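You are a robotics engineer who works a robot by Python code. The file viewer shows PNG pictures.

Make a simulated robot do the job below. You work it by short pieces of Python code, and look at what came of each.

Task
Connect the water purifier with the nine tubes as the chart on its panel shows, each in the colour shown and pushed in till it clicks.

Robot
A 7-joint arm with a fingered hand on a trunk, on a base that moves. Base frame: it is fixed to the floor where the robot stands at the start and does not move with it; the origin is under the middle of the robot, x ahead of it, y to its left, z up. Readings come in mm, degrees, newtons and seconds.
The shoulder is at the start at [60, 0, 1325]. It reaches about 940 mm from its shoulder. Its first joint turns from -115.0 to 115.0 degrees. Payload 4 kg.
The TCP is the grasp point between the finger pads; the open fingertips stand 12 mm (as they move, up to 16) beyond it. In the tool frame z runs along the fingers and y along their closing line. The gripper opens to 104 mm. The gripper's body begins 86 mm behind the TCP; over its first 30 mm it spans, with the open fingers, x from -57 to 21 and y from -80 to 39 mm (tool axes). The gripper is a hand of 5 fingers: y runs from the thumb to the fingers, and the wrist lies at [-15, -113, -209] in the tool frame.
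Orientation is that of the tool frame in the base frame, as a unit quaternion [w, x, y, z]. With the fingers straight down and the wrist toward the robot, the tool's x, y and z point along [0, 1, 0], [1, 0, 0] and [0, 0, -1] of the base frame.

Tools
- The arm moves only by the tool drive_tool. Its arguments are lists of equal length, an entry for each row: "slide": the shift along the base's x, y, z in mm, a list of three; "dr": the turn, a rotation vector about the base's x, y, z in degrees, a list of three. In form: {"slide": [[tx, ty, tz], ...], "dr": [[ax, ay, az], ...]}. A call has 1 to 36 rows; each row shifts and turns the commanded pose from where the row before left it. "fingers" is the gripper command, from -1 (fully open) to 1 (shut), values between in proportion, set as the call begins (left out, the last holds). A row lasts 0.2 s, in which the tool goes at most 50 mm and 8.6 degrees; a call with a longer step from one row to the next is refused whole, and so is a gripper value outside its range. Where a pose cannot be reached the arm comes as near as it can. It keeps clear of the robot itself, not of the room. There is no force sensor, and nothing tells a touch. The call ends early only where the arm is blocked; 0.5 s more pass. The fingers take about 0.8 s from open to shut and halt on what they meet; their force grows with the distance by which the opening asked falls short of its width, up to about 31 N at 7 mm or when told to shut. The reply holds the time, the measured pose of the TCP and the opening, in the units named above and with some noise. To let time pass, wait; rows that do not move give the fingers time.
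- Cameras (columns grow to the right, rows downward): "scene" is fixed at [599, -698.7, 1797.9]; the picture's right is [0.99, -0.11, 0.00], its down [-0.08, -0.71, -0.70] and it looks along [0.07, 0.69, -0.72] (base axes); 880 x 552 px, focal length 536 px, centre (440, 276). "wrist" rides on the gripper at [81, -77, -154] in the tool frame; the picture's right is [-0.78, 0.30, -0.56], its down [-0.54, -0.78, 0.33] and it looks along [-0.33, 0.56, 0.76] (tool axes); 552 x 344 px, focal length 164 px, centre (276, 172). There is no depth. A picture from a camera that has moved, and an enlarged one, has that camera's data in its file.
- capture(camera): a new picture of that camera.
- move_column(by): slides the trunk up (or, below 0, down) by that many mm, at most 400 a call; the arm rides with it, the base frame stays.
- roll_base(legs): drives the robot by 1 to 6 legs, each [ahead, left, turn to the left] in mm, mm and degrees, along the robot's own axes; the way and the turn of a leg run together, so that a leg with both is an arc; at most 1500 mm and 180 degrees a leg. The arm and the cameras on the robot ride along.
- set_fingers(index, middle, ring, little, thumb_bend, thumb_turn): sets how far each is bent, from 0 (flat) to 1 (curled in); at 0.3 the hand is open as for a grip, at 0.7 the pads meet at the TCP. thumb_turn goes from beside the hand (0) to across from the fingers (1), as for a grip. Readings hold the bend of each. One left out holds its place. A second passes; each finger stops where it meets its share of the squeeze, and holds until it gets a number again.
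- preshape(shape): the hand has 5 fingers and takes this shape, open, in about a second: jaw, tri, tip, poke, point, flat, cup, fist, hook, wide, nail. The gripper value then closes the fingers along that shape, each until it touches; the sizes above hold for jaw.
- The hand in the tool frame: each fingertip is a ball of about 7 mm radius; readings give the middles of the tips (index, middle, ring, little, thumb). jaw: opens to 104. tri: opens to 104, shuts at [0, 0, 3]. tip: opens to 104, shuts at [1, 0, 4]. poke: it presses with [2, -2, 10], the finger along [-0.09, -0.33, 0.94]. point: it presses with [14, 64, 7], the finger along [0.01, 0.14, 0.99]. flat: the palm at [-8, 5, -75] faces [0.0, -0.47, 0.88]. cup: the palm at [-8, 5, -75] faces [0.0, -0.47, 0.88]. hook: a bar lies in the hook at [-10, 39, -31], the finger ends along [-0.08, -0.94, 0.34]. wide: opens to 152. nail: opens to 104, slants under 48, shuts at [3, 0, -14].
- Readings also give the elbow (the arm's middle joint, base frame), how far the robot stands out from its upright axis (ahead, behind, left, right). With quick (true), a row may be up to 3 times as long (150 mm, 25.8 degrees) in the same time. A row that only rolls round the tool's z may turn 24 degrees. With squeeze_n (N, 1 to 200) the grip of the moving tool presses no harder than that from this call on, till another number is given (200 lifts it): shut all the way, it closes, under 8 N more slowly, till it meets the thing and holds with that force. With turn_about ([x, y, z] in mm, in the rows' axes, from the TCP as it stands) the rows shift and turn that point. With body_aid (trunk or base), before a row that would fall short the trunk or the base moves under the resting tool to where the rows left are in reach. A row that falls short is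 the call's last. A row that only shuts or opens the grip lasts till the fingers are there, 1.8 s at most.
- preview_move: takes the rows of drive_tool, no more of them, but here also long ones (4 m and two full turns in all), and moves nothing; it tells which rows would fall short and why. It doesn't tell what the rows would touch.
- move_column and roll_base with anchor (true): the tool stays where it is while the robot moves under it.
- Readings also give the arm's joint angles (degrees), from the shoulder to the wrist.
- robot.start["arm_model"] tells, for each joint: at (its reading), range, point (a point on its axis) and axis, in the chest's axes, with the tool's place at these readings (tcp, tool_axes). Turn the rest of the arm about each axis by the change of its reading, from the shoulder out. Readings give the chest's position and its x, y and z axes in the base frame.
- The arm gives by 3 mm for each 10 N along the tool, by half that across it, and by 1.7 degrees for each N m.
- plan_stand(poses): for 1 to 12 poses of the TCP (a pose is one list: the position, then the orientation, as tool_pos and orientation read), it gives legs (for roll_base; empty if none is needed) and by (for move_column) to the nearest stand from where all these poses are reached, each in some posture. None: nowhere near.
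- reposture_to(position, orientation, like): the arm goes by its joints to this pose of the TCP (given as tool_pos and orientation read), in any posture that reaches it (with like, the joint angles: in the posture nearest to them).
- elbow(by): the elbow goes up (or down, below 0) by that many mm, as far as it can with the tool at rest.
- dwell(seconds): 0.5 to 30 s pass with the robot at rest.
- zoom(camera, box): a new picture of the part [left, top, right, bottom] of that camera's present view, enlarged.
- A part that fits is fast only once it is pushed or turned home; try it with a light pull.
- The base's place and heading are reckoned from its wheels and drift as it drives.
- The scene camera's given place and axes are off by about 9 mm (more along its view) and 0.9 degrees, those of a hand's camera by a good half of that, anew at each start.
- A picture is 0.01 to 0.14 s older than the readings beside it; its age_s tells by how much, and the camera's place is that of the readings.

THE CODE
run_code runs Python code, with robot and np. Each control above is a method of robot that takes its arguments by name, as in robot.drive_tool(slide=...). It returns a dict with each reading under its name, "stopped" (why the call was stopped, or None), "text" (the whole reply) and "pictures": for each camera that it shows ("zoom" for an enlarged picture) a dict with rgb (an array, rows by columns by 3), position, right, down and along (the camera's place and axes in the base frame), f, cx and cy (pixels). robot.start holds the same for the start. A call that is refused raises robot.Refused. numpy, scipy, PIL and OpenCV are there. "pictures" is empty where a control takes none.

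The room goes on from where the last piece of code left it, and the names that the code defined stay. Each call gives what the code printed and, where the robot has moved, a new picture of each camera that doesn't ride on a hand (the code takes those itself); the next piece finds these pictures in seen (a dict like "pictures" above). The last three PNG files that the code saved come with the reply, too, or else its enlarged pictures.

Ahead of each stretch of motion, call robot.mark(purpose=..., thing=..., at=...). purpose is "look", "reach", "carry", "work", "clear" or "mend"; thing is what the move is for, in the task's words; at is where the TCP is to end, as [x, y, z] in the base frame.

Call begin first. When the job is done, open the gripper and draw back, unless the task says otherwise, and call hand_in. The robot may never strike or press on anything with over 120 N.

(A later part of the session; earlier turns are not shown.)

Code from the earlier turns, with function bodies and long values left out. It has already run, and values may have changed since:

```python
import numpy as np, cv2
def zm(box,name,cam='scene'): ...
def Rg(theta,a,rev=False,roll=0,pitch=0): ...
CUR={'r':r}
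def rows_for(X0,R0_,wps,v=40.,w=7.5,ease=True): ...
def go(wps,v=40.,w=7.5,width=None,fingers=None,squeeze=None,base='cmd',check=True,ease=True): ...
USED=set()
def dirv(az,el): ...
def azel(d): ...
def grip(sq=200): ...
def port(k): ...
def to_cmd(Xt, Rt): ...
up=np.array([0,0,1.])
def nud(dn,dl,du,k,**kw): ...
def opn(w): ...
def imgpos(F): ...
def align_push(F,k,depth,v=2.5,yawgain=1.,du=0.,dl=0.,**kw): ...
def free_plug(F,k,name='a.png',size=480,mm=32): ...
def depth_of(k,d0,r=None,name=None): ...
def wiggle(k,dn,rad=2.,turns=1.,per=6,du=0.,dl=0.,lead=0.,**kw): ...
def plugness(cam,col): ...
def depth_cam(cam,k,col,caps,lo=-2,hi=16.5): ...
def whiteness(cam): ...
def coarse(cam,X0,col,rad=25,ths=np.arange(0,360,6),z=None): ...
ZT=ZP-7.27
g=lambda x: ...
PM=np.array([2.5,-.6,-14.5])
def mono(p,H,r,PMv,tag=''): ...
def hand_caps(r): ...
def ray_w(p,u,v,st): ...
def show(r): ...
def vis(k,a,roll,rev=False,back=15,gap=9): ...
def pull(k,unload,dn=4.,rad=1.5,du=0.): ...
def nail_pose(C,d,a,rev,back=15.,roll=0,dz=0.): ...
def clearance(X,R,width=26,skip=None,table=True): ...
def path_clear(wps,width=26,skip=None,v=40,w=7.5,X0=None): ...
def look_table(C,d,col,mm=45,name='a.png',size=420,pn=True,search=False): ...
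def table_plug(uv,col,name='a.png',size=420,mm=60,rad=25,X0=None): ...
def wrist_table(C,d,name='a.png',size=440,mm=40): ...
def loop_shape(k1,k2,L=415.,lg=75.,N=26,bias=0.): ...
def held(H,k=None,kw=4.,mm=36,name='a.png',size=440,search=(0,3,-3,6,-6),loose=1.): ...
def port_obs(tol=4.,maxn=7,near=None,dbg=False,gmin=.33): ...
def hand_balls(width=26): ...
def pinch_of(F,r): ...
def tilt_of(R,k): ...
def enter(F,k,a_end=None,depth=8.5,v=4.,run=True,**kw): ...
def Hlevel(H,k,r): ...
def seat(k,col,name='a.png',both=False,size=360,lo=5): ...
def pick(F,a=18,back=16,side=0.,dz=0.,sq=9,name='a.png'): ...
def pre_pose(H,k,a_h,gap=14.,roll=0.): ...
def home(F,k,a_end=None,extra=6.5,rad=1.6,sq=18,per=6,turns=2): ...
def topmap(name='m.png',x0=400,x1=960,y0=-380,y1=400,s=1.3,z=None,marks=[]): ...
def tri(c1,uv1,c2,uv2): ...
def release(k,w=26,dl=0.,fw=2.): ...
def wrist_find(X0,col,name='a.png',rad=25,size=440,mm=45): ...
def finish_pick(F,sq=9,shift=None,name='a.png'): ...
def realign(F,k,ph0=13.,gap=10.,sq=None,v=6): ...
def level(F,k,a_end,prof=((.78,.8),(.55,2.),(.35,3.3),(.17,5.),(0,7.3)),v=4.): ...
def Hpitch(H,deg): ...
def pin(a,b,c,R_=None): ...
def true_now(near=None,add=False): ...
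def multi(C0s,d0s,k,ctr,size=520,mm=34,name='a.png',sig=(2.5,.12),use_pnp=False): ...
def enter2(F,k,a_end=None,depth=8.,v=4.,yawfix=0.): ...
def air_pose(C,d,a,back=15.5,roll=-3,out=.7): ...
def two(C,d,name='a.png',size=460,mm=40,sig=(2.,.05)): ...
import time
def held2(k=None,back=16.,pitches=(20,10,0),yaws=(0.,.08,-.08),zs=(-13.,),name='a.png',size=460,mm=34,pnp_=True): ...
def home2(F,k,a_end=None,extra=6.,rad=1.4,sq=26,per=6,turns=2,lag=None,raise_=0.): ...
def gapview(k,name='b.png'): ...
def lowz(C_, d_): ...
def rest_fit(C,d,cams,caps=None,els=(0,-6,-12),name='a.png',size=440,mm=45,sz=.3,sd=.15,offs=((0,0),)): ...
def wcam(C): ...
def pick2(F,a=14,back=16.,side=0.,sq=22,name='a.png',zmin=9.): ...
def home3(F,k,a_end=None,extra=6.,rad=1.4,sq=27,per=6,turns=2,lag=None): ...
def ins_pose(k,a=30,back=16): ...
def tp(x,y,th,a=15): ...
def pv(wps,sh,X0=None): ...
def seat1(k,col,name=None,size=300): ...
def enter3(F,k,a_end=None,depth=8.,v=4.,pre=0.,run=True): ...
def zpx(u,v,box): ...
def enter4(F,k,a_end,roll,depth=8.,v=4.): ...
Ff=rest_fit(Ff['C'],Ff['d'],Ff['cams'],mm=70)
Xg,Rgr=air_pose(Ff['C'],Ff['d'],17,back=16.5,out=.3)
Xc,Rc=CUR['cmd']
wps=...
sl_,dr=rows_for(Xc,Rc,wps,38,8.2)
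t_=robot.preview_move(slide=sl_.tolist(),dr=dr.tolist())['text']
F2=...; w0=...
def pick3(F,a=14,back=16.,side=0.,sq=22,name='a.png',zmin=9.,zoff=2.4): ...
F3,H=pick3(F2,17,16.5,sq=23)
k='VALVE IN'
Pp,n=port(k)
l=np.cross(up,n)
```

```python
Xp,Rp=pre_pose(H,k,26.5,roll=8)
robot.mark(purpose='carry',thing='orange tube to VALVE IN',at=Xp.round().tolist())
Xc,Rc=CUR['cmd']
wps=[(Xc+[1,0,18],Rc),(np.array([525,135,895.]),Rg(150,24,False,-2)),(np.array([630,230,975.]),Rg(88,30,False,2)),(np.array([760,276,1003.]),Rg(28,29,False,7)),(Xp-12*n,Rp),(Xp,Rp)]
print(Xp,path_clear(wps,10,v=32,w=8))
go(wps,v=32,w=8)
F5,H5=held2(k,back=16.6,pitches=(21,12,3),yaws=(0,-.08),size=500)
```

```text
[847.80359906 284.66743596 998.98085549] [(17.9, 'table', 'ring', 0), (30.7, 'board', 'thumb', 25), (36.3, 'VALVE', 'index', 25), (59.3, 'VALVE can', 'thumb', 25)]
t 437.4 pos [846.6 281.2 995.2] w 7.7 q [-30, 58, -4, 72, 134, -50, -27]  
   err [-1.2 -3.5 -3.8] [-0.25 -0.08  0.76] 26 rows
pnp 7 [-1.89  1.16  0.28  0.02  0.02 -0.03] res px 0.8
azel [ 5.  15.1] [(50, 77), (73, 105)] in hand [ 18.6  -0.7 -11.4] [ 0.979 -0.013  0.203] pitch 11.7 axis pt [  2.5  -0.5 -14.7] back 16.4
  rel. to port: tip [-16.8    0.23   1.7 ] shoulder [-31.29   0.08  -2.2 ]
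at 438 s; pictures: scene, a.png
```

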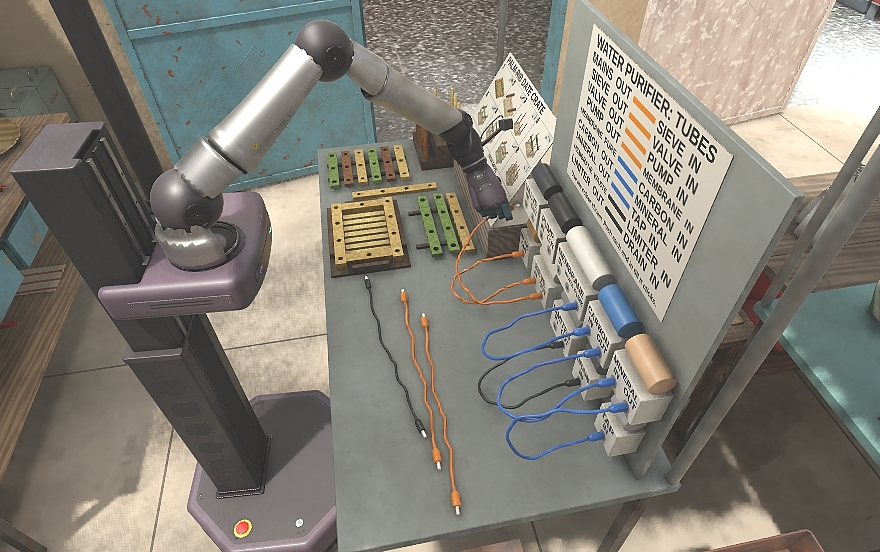

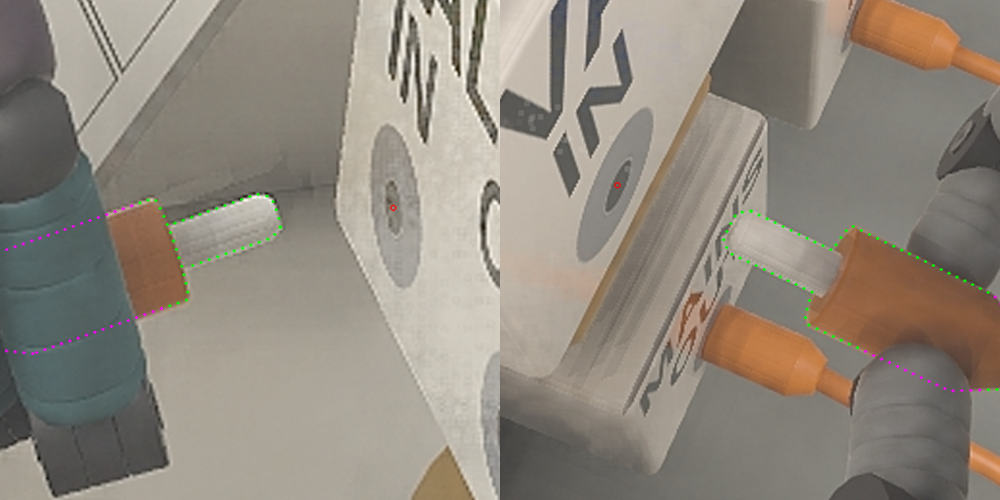

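```python
robot.mark(purpose='work',thing='push orange tube into VALVE IN',at=(Xp+31*n).round().tolist())
r=realign(F5,k,12.5,6.5)
F5,H5=held(H5,k,size=500,mm=30,search=(0,2,-2),loose=1.5)
```

```text
tilt 24.082702265544793 [(21.4, 'board', 'thumb'), (27.6, 'VALVE', 'index'), (50.5, 'VALVE can', 'index')]
t 438.8 pos [856.7 282.8 994.9] w 7.7 q [-28, 60, -2, 67, 136, -54, -32]  
   err [-0.4 -2.6 -3.6] [-0.35  0.12  0.93] 4 rows
pnp 4 [-1.26  2.02  0.03 -0.01 -0.01 -0.03] res px 0.8
plug azel [ 4.1 11.7] q [(48, 70), (78, 106)] sd [0.1  0.08 0.16 0.5  0.87] | in hand [ 18.7  -0.9 -11.9] [ 0.977 -0.006  0.212]
  rel. to port (in, left, up): tip [-7.28 -0.43  0.6 ] shoulder [-21.97  -0.36  -2.43]
at 439 s; pictures: scene, a.png
```

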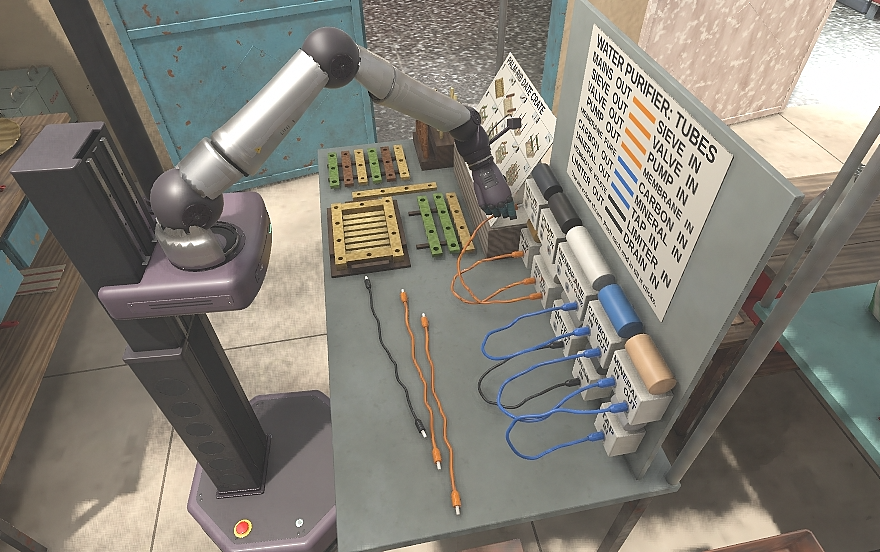

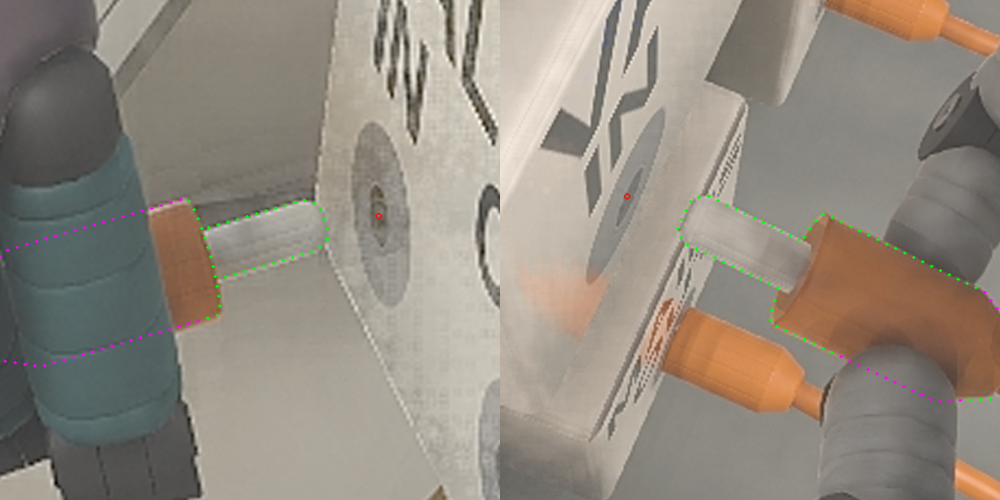

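```python
r=enter4(F5,k,28,8)
F6,H6=held(Hlevel(H5,k,r),k,search=(0,3,-3),loose=1.5,size=460,mm=30)
```

```text
turn [ 0.6 -3.9 -1.9]
least clear (14.5, 'VALVE', 'index') home [(5.1, 'VALVE', 'index'), (11.6, 'board', 'thumb'), (31.1, 'VALVE can', 'thumb')]
t 440.9 pos [870.5 284.5 999.8] w 7.4 q [-30, 61, -5, 65, 137, -53, -29]  
   err [-2.3 -2.3 -4.7] [-0.38  0.07  0.84] 7 rows
pnp 3 [-1.38  0.55  0.11 -0.01 -0.01 -0.03] res px 0.9
plug azel [3.4 1.5] q [(31, 77), (57, 120)] sd [0.17 0.09 0.18 0.6  1.25] | in hand [17.6 -0.7 -8. ] [0.896 0.006 0.443]
  rel. to port (in, left, up): tip [ 7.81 -0.15  0.02] shoulder [-7.19  0.1  -0.38]
at 441 s; pictures: scene, a.png
```

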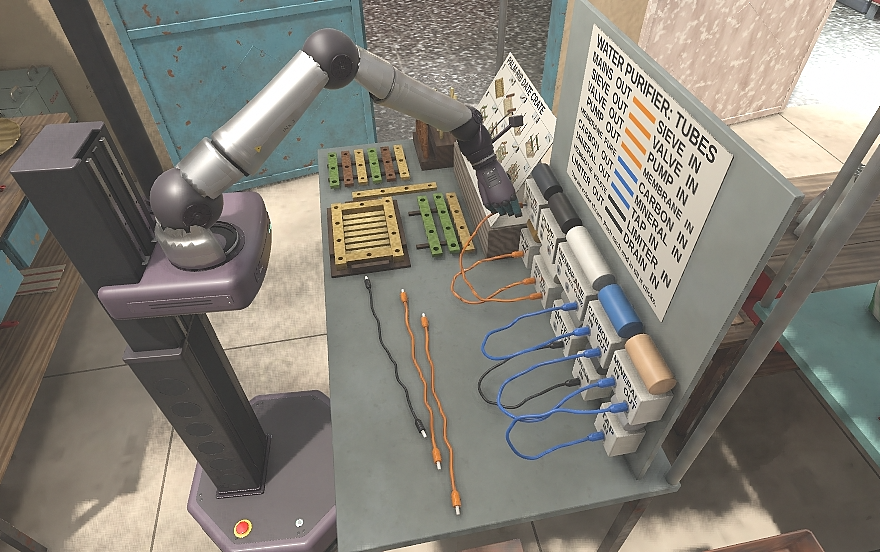

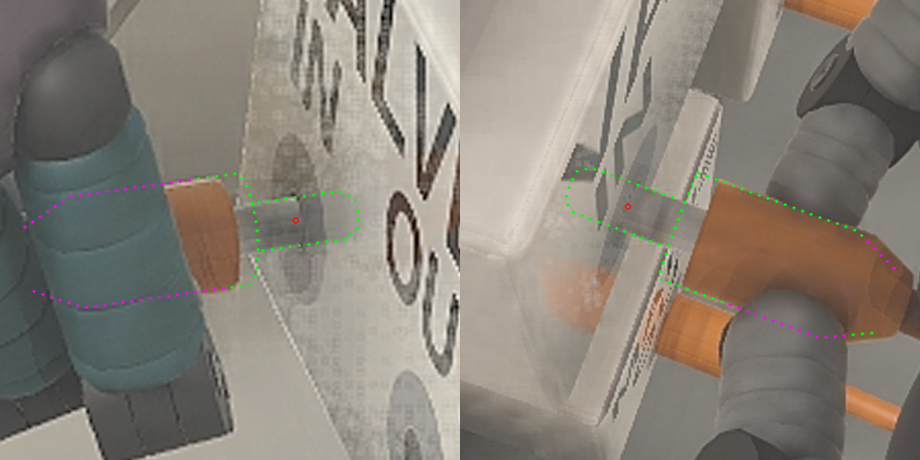

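```python
F6b=dict(F6); F6b['C']=F6['C']-2.8*F6['d']; d_=dirv(azel(F6['d'])[0],2.5); F6b['C']=F6b['C']+10*F6['d']-10*d_; F6b['d']=d_
r=home3(F6b,k,a_end=29,lag=1.6,sq=27,extra=5.5); res=seat(k,'O',name=None); gapview(k)
```

```text
clear at home [(2.4, 'VALVE', 'index'), (9.1, 'board', 'thumb'), (29.7, 'VALVE can', 'thumb')]
t 444.2 w 7.7 lag n,l,u [-5.4 -2.9 -4.7] None
VALVE IN depth scene 13.98 (0.36) wrist 15.21 (0.66)
at 444 s; pictures: scene, b.png
```

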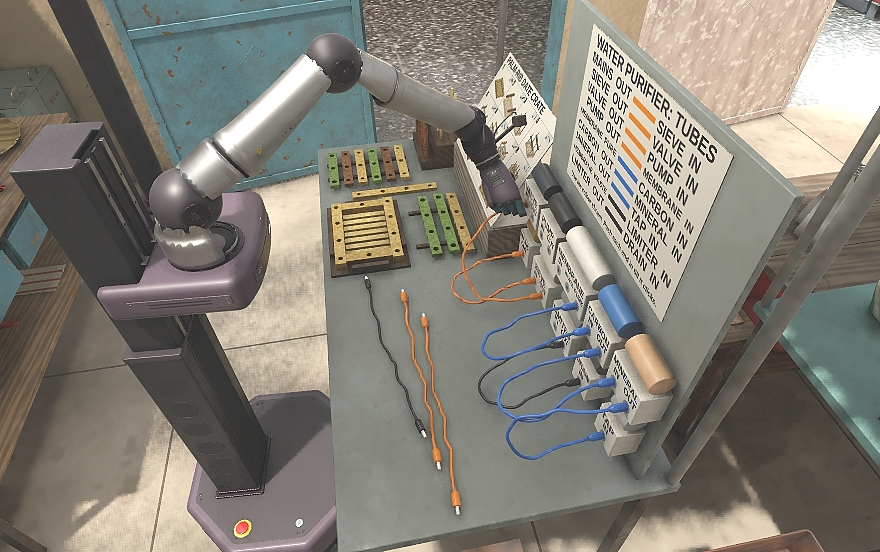

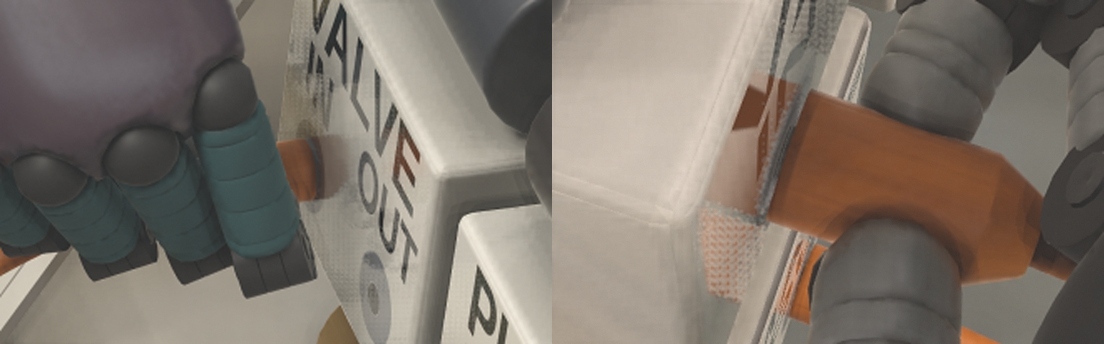

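```python
r=pull(k,6.5,5.,rad=.9,du=0.); res=seat(k,'O',name=None); gapview(k)
```

```text
t 445.9 w 7.0 lag n,l,u [ 3.  -1.6 -4.7] None
VALVE IN depth scene 14.45 (0.45) wrist 15.65 (0.55)
at 446 s; pictures: scene, b.png
```

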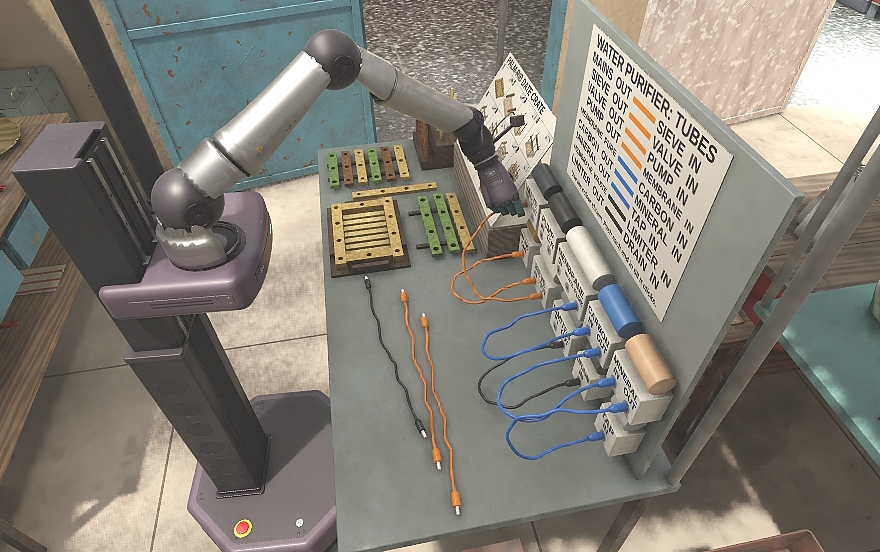

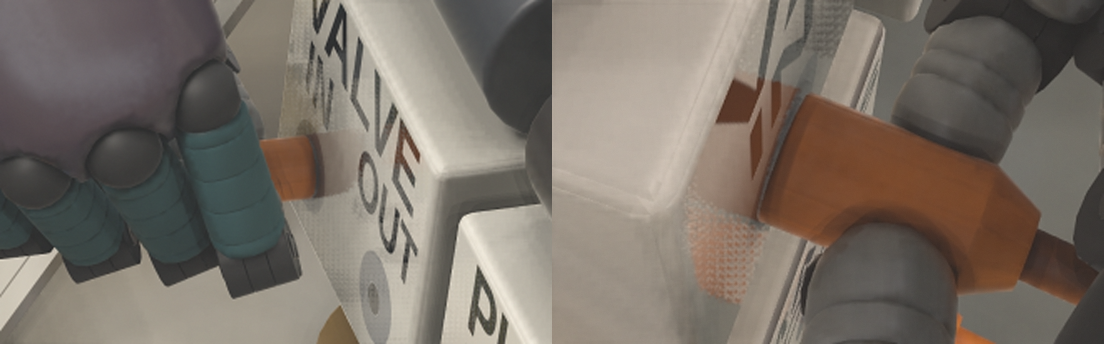

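```python
USED.add(k)
Ff=table_plug((368,283),'K',name=None)
Xg,Rgr=air_pose(Ff['C'],Ff['d'],18,back=16.5,out=.3); print(Xg)
Xc,Rc=CUR['cmd']; w0=(Xc-14*n+28*up-4*l,Rc)
wps=[w0,(np.array([760,270,1040.]),Rg(30,26,False,4)),(np.array([590,262,950.]),Rg(78,20,False,-1)),(np.array([505,268,865.]),Rg(97,18,False,-3)),(Xg+[0,0,30],Rgr)]
print(path_clear(wps,24,skip=k))
sl_,dr=rows_for(Xc,Rc,wps,38,8.2); print(len(sl_)); t_=robot.preview_move(slide=sl_.tolist(),dr=dr.tolist())['text']; print(t_)
print(clearance(Xg,Rgr))
zm([325,240,425,303],'b.png');
```

```text
plug [493.4 286.2 808. ] [99.6  0. ] [(78, 118)] 2.47
[497.17860888 272.14910099 793.73150167]
[(14.9, 'VALVE', 'thumb', 0), (16.9, 'board', 'thumb', 0), (22.3, 'crate', 'index', 16), (33.3, 'VALVE can', 'thumb', 0)]
16
every row is in reach
fingertips at the last pose, as now bent (base frame): [[504.0, 271.0, 834.0], [496.0, 243.0, 872.0], [497.0, 225.0, 874.0], [499.0, 212.0, 875.0], [482.0, 268.0, 836.0]]
[(4.8, 'table', 'ring'), (22.2, 'crate', 'index'), (275.4, 'stand', 'index')]
at 446 s; pictures: scene, b.png
```

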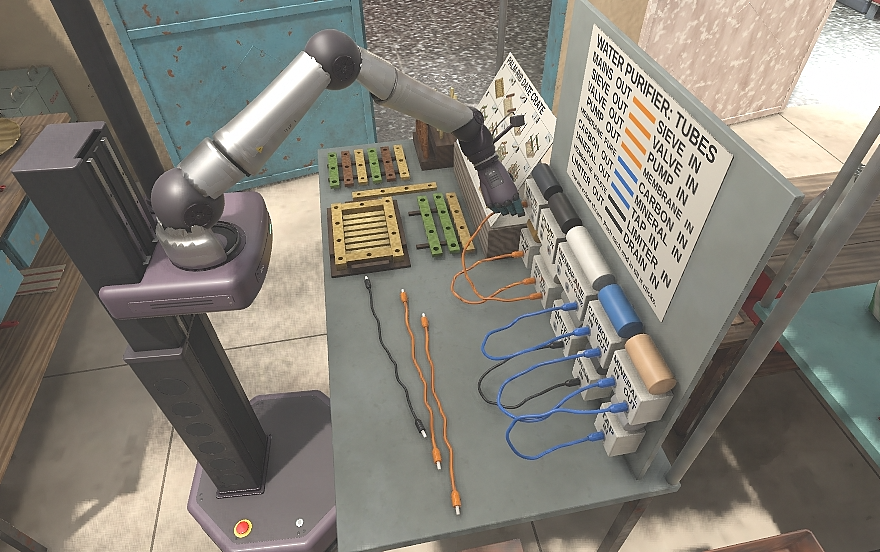

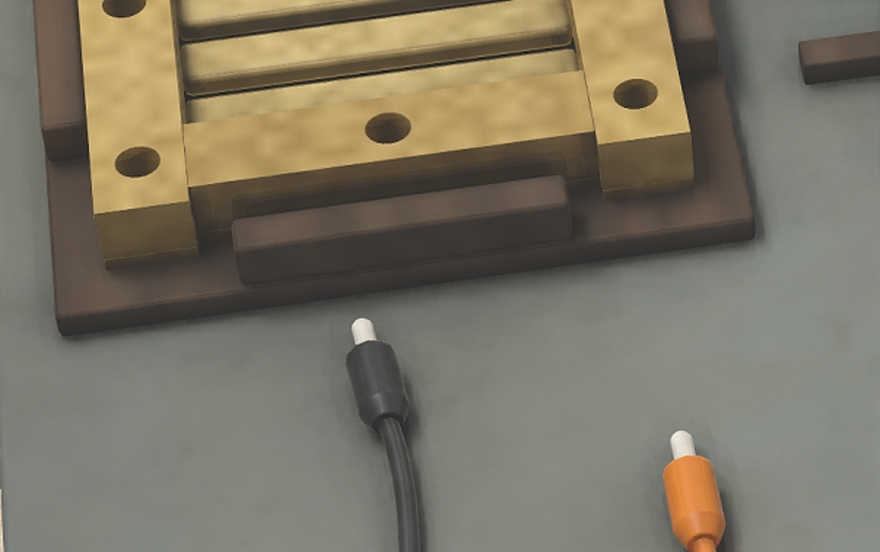

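```python
w0=release(k,23,fw=2.5,dl=-1.); wps[0]=(w0[0]-4*l,w0[1])
robot.mark(purpose='reach',thing='black tube (first end, for LIMITER IN)',at=Xg.round().tolist())
go(wps,v=38,w=8.2,width=26)
F2=wrist_table(Ff['C'],Ff['d'],mm=50); x=seat1(k,'O',name='b.png')
```

```text
t 446.8 pos [ 877.2  282.4 1000.1] w 25.3 q [-29, 62, -4, 64, 135, -52, -28]  
   err [-0.3 -3.4 -4.6] [-0.19  0.26  0.72] 1 rows
t 450.7 pos [496.5 270.2 821.2] w 27.2 q [-24, 74, 0, 132, -5, -70, 22]  
   err [-0.7 -1.9 -2.5] [-0.37 -0.09  0.85] 16 rows
plug (hand camera) [495.7 286.5 808. ] [98.6 -0.2] [(82, 116)]
VALVE IN depth 14.66 (0.78)
at 451 s; pictures: scene, a.png, b.png
```

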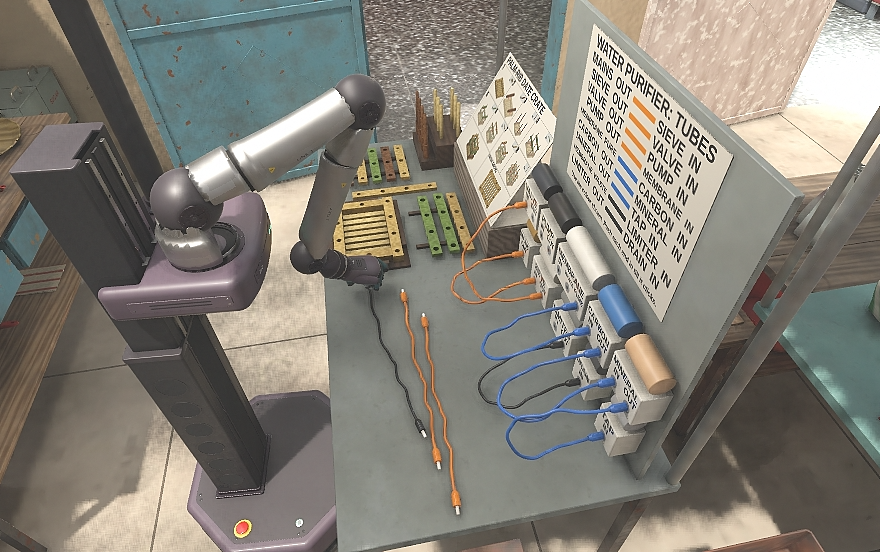

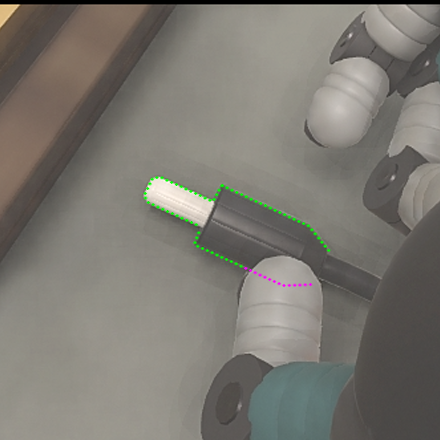

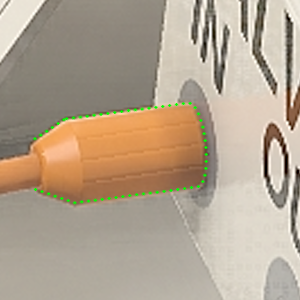

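```python
F3,H=pick3(F2,18,16.5,sq=22)
k='LIMITER IN'; Pp,n=port(k); l=np.cross(up,n)
for roll in (0,-4):
    Xp,Rp=pre_pose(H,k,27.5,roll=roll); Rh=Rg(azel(n)[0],32,False,roll); Xh=Pp-14*n-Rh@PM
    print(roll,clearance(Xp+17.5*n,Rp,10),clearance(Xh,Rh,10))
```

```text
target z 795.3
t 452.1 pos [497.3 269.7 794.5] w 27.3 q [-24, 80, 1, 129, -4, -72, 22]  
   err [-1.8 -1.7 -3.2] [-0.2  -0.1   0.89] 4 rows
t 453.8 pos [496.8 270.1 794.3] w 9.6 q [-24, 80, 1, 129, -4, -72, 22]  
   tips [3.3, 11.6, -13.9] [3.8, -14.2, -15.8]
t 454.6 pos [496.8 269.9 794.5] w 7.5 q [-24, 80, 1, 129, -4, -72, 22]  
   tips [3.8, 10.7, -14.5] [3.6, -12.9, -14.8]
azel [101.1   0.7] [(0, 0), (76, 112)] in hand [19.5 -1.8 -7. ] [ 0.955 -0.044  0.294] pitch 17.1 axis pt [  1.9  -1.  -12.5] back 18.5
0 [(5.5, 'plug LIMITER OUT', 'index'), (8.2, 'PUMP', 'camera'), (16.9, 'MEMBRANE', 'camera')] [(2.2, 'plug LIMITER OUT', 'middle'), (5.2, 'LIMITER', 'index'), (9.5, 'PUMP', 'camera')]
-4 [(6.4, 'plug LIMITER OUT', 'index'), (7.1, 'PUMP', 'camera'), (20.3, 'LIMITER', 'thumb')] [(3.1, 'plug LIMITER OUT', 'middle'), (5.2, 'LIMITER', 'index'), (9.5, 'PUMP', 'camera')]
at 455 s; pictures: scene, a.png
```

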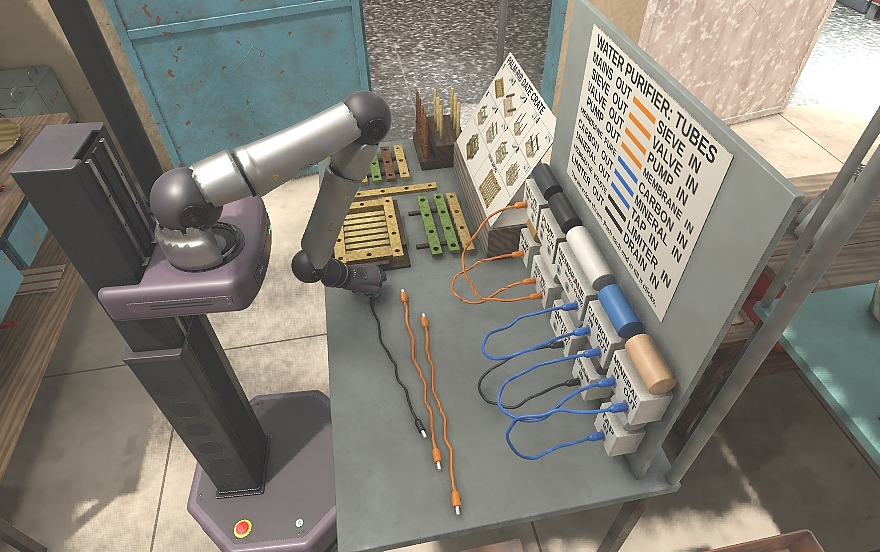

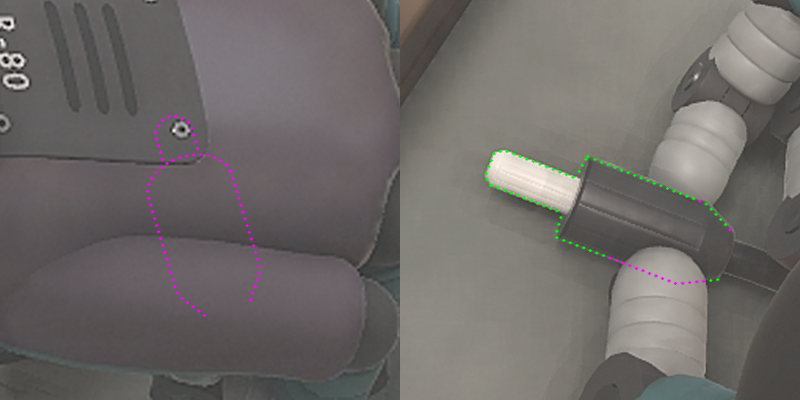

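```python
Xp,Rp=pre_pose(H,k,27.5,roll=-2)
robot.mark(purpose='carry',thing='black tube to LIMITER IN',at=Xp.round().tolist())
Xc,Rc=CUR['cmd']
wps=[(Xc+[0,-3,18],Rc),(np.array([565,215,1000.]),Rg(82,28,False,-1)),(np.array([632,115,1190.]),Rg(48,38,False,0)),(np.array([598,15,1240.]),Rg(8,40,False,0))]
print(Xp,path_clear(wps,14))
go(wps,v=32)
time.sleep(1.5); topmap()
```

```text
[866.12826195  22.44370245 857.0918878 ] [(19.3, 'table', 'ring', 0), (26.8, 'crate', 'index', 0), (248.9, 'board', 'index', 1), (260.9, 'PUMP can', 'index', 9)]
t 461.9 pos [ 596.8   12.8 1236.6] w 6.9 q [95, 42, 121, 136, 89, -77, -24]  
   err [-1.2 -2.2 -3.4] [-0.24 -0.01  0.7 ] 21 rows
at 464 s; pictures: scene, m.png
```

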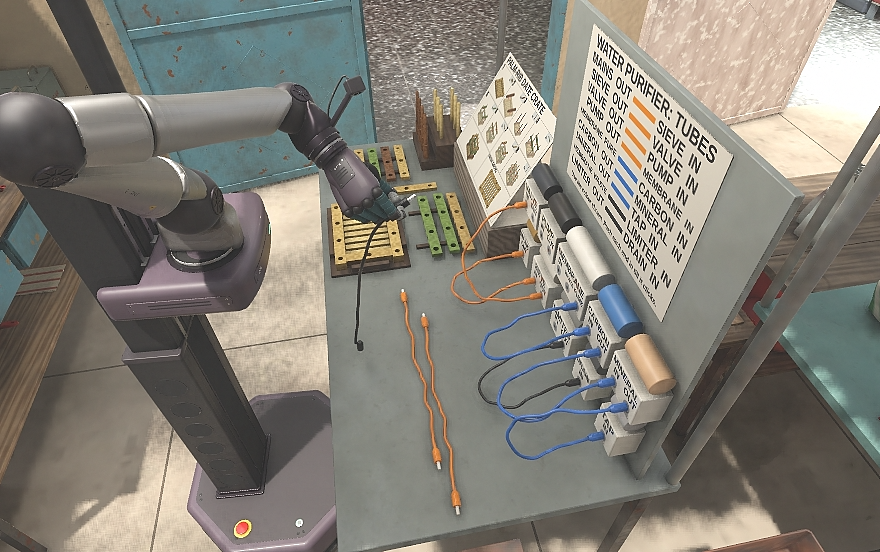

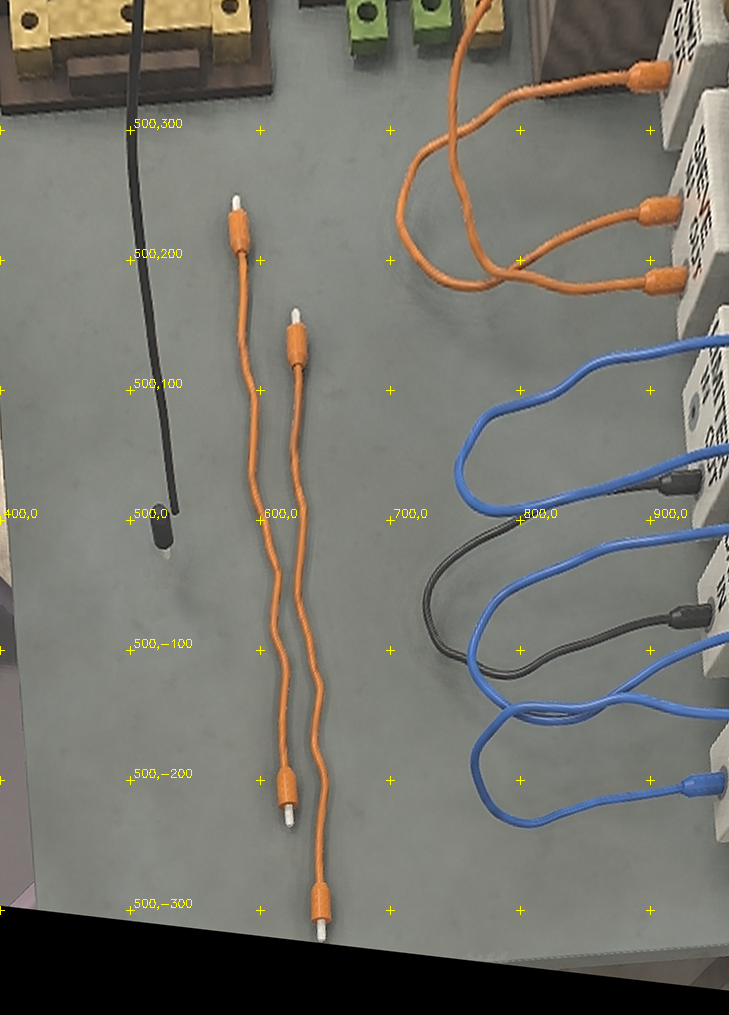

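```python
time.sleep(2.5)
wps=[(np.array([608,18,1195.]),Rg(6,38,False,0)),(np.array([724,35,1122.]),Rg(5,34,False,0)),(np.array([820,36,980.]),Rg(4.5,30,False,-1)),(Xp-12*n+6*up+3*l,Rp),(Xp,Rp)]
print(Xp,path_clear(wps,10))
go(wps,v=32); print(CUR['m']['elbow'])
F5,H5=held2(k,back=18,pitches=(17,8),yaws=(0,-.08),zs=(-13,),size=500)
```

```text
[866.12826195  22.44370245 857.0918878 ] [(17.6, 'plug LIMITER OUT', 'index', 13), (25.2, 'PUMP', 'camera', 13), (33.9, 'MEMBRANE', 'camera', 13), (58.4, 'PUMP can', 'camera', 11)]
t 473.3 pos [864.8  21.  851.5] w 6.9 q [23, 87, 46, 73, 59, -69, -15]  
   err [-1.3 -1.4 -5.6] [-0.38  0.17  0.76] 17 rows
[545.6, -41.8, 1251.6]
pnp 1 [-1.26  1.23 -1.   -0.02  0.   -0.  ] res px 0.1
azel [ 6.2 14.4] [(66, 93), (61, 116)] in hand [21.1 -2.5 -8.2] [ 0.974 -0.057  0.221] pitch 12.8 axis pt [  2.   -1.4 -12.5] back 19.6
  rel. to port: tip [-15.33   1.95  -2.14] shoulder [-29.85   1.47  -5.88]
at 473 s; pictures: scene, a.png
```

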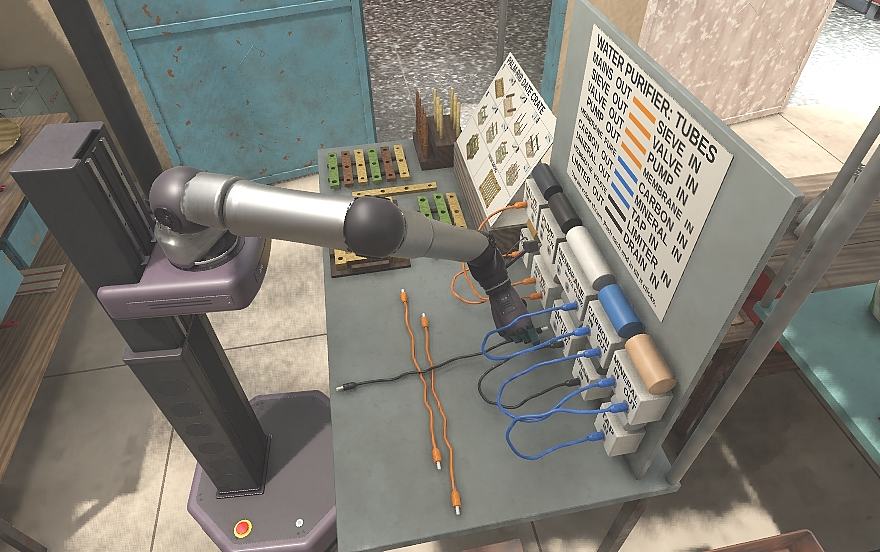

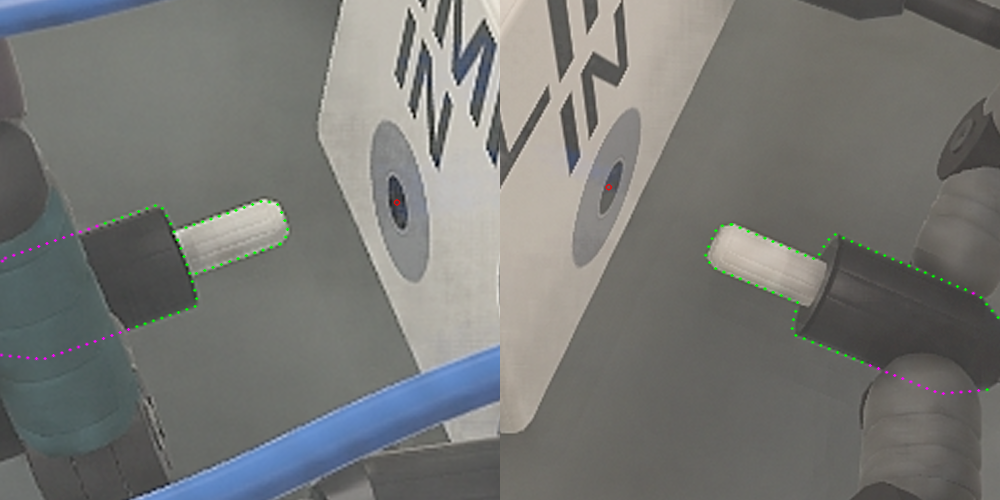

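```python
robot.mark(purpose='work',thing='push black tube into LIMITER IN',at=(Xp+29*n).round().tolist())
r=enter3(F5,k,a_end=31,pre=0.)
F6,H6=held(Hlevel(H5,k,r),k,search=(0,3,-3),loose=1.5,size=460,mm=30)
```

```text
least clear (2.9, 'plug LIMITER OUT', 'index') end (4.1, 'plug LIMITER OUT', 'index') home [(2.6, 'plug LIMITER OUT', 'index'), (7.4, 'PUMP', 'camera')]
t 475.5 pos [887.1  20.9 862. ] w 7.1 q [22, 87, 46, 70, 58, -67, -14]  
   err [-2.  -2.4 -6.1] [-0.39  0.47  0.73] 9 rows
plug azel [4.4 5.2] q [(26, 90), (59, 124)] sd [0.16 0.1  0.17 0.7  1.05] | in hand [17.7 -2.  -5.2] [ 0.902 -0.036  0.43 ]
  rel. to port (in, left, up): tip [ 5.88 -0.34  0.4 ] shoulder [-9.06 -0.35 -0.97]
at 476 s; pictures: scene, a.png
```

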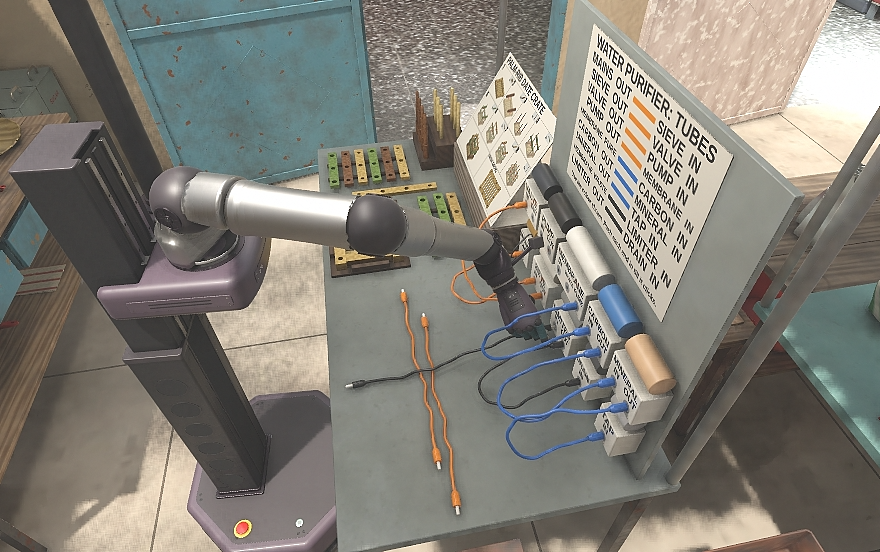

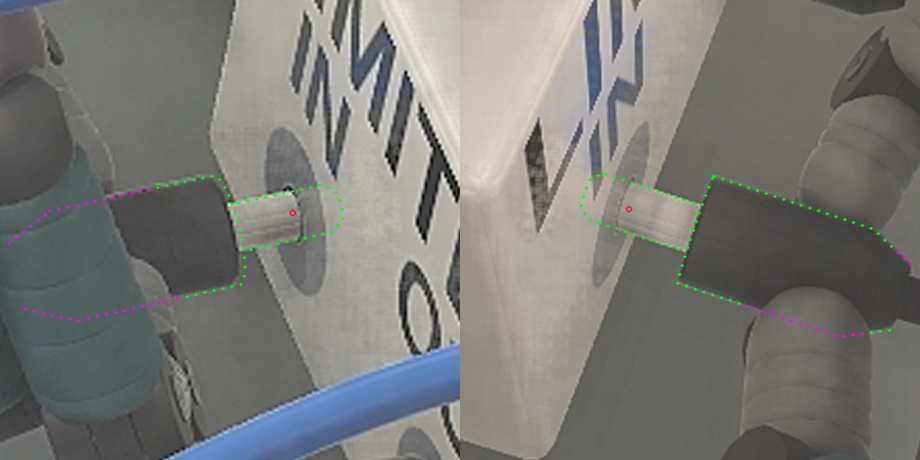

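```python
def soft(F,dp=1.5,back=0.):
    G=dict(F); G['d']=dirv(azel(F['d'])[0],azel(F['d'])[1]-dp); G['C']=F['C']+(10-back)*F['d']-10*G['d']; return G
r=home3(soft(F6,1.5,.6),k,a_end=32,lag=1.5,sq=26,extra=5.5); res=seat(k,'K',name=None); gapview(k)
```

```text
clear at home [(1.9, 'plug LIMITER OUT', 'index'), (6.1, 'LIMITER', 'thumb'), (7.1, 'PUMP', 'camera')]
t 478.8 w 6.8 lag n,l,u [-4.5 -0.3 -5.9] None
LIMITER IN depth scene 14.90 (0.28) wrist 16.78 (0.51)
at 479 s; pictures: scene, b.png
```

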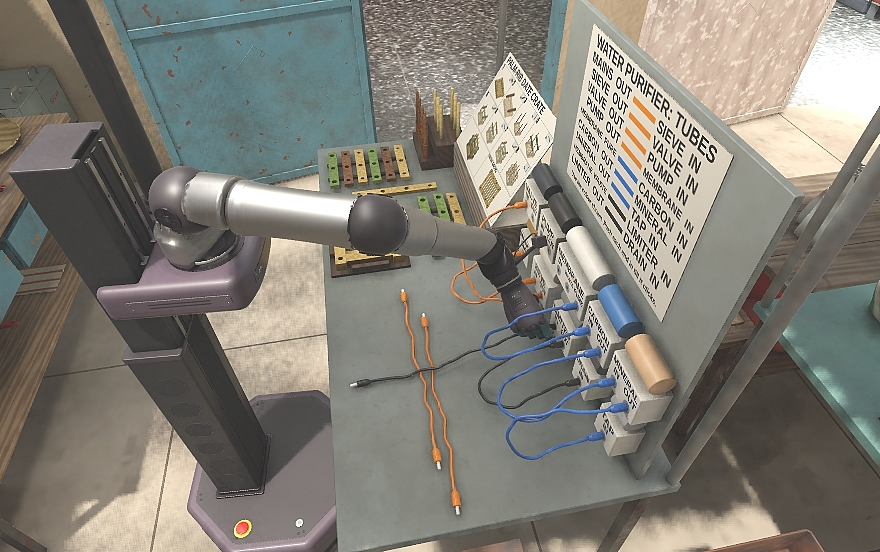

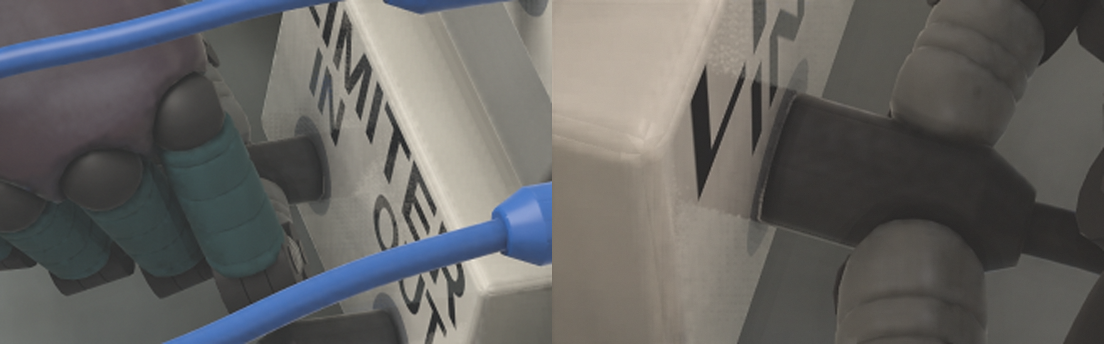

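```python
r=pull(k,5.5,5.,rad=.9,du=0.); res=seat(k,'K',name=None); gapview(k)
Ff=table_plug((361,383),'K',name=None); Ff=rest_fit(Ff['C'],Ff['d'],Ff['cams'],mm=70)
```

```text
t 480.7 w 5.7 lag n,l,u [ 2.6 -0.9 -5.8] None
LIMITER IN depth scene 14.58 (0.27) wrist 15.85 (0.44)
plug [467.9 -25.3 808. ] [-174.8    0. ] [(72, 156)] 2.46
plug [468.1 -26.3 808.1] [-173.   -1.] [(99, 155)]
at 481 s; pictures: scene, b.png, a.png
```

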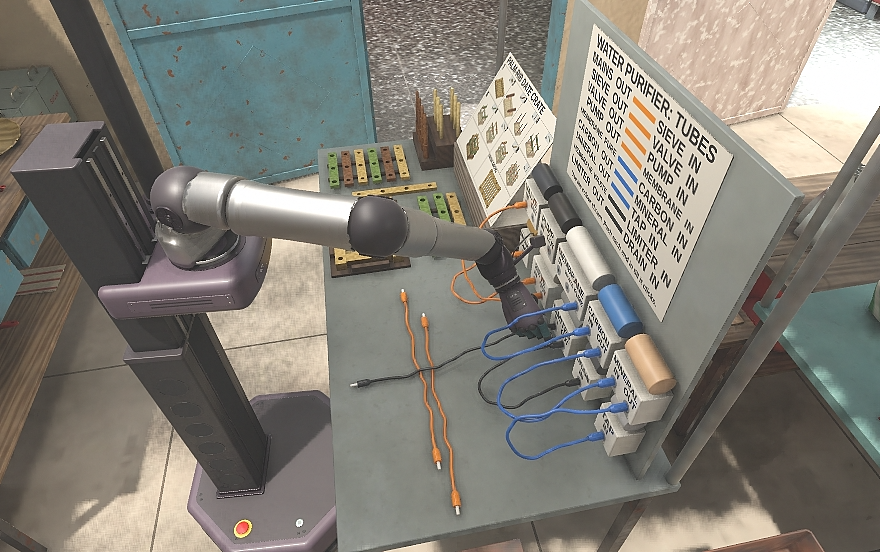

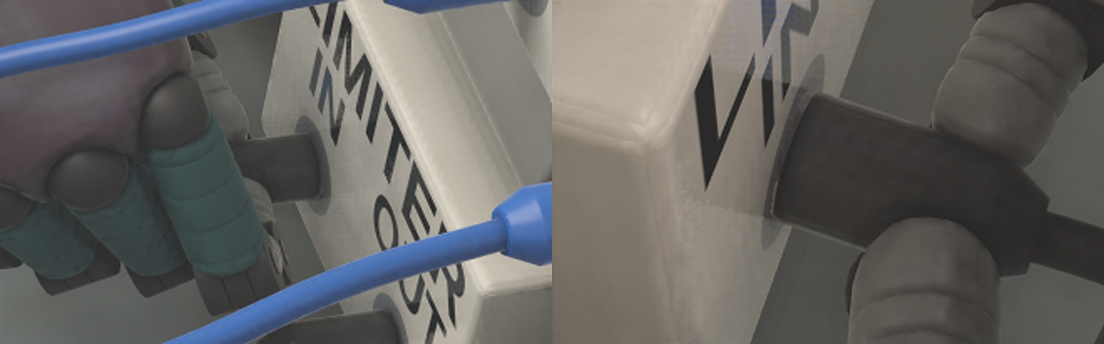

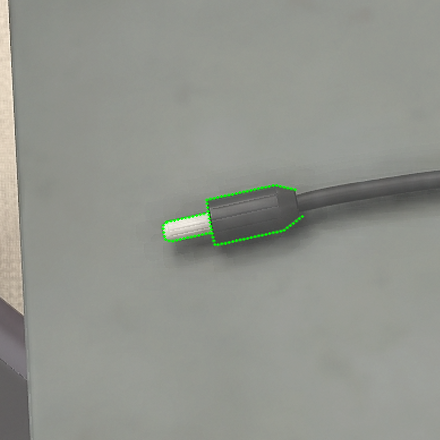

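```python
USED.add(k)
Xg,Rgr=air_pose(Ff['C'],Ff['d'],18,back=16,out=.3); print(Xg)
Xc,Rc=CUR['cmd']; w0=(Xc-12*n+28*up+3*l,Rc)
wps=[w0,(np.array([780,50,955.]),Rg(36,26,False,0)),(np.array([620,25,930.]),Rg(112,20,False,-1)),(np.array([500,-18,870.]),Rg(173,18,False,-3)),(Xg+[0,0,30],Rgr)]
print(path_clear(wps,22,skip=k))
sl_,dr=rows_for(Xc,Rc,wps,38,8.2); print(len(sl_)); t_=robot.preview_move(slide=sl_.tolist(),dr=dr.tolist())['text']; print(t_)
if t_.startswith('every'):
    w0=release(k,21,dl=1.5,fw=2.5); wps[0]=(w0[0]+3*l,w0[1])
    robot.mark(purpose='reach',thing='black tube (second end, for MEMBRANE WASTE)',at=Xg.round().tolist())
    go(wps,v=38,w=8.2,width=26)
    cams,caps=wcam(Ff['C']-5*Ff['d'])
    F2=rest_fit(Ff['C'],Ff['d'],cams,caps,els=(azel(Ff['d'])[1],),sz=.6,sd=.04,offs=((0,0),(-3,0),(3,0),(0,3),(0,-3))); x=seat1(k,'K',name='b.png')
```

```text
[481.78074614 -23.24893028 794.14189358]
[(12.3, 'plug LIMITER OUT', 'index', 0), (17.5, 'LIMITER', 'thumb', 0), (19.3, 'PUMP', 'camera', 0), (35.3, 'table', 'ring', 27)]
26
every row is in reach
fingertips at the last pose, as now bent (base frame): [[481.0, -17.0, 833.0], [507.0, -26.0, 873.0], [526.0, -26.0, 874.0], [538.0, -25.0, 875.0], [483.0, -40.0, 834.0]]
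t 481.5 pos [894.2  23.1 864.3] w 20.9 q [22, 87, 47, 69, 56, -67, -13]  
   err [-0.2 -2.2 -4.8] [-0.34  0.31  0.67] 1 rows
t 487.3 pos [481.7 -25.4 818.3] w 25.5 q [67, 84, 42, 94, -35, 61, -104]  
   err [-0.1 -2.2 -5.8] [ 0.21 -0.08  0.7 ] 26 rows
plug [468.3 -25.6 808.2] [-173.    -0.6] [(84, 115)]
LIMITER IN depth 14.90 (0.49)
at 487 s; pictures: scene, a.png, b.png
```

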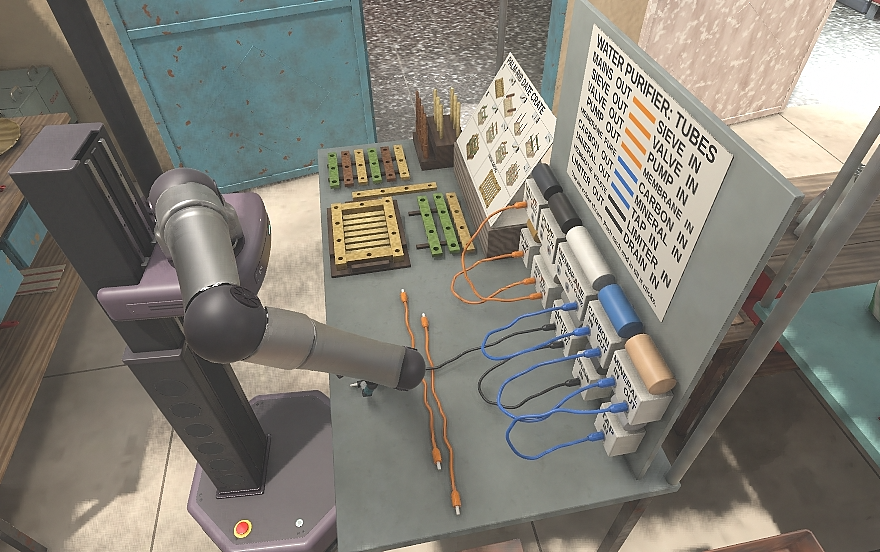

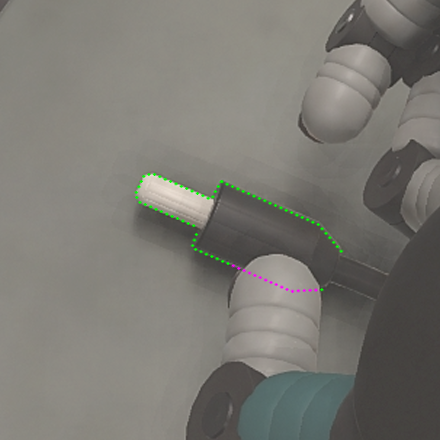

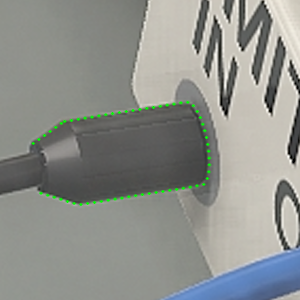

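```python
F3,H=pick3(F2,18,16.,sq=24,zoff=4.3)
k='MEMBRANE WASTE'; Pp,n=port(k); l=np.cross(up,n)
```

```text
target z 795.3
t 488.7 pos [483.2 -22.4 794.4] w 25.6 q [66, 87, 41, 92, -35, 60, -104]  
   err [-0.9 -0.8 -5.2] [ 0.13 -0.23  1.08] 4 rows
t 490.0 pos [483.  -22.5 794.2] w 9.9 q [66, 87, 41, 92, -35, 60, -104]  
   tips [3.3, 10.9, -13.9] [2.4, -14.0, -15.4]
t 490.8 pos [483.1 -22.3 794.4] w 7.0 q [66, 87, 41, 92, -35, 60, -104]  
   tips [2.6, 10.1, -14.3] [3.3, -12.1, -15.6]
azel [-174.8   -6.5] [(36, 107), (80, 119)] in hand [17.4 -0.5 -5.9] [0.909 0.031 0.416] pitch 24.6 axis pt [  1.8  -1.  -13. ] back 17.1
at 491 s; pictures: scene, a.png
```

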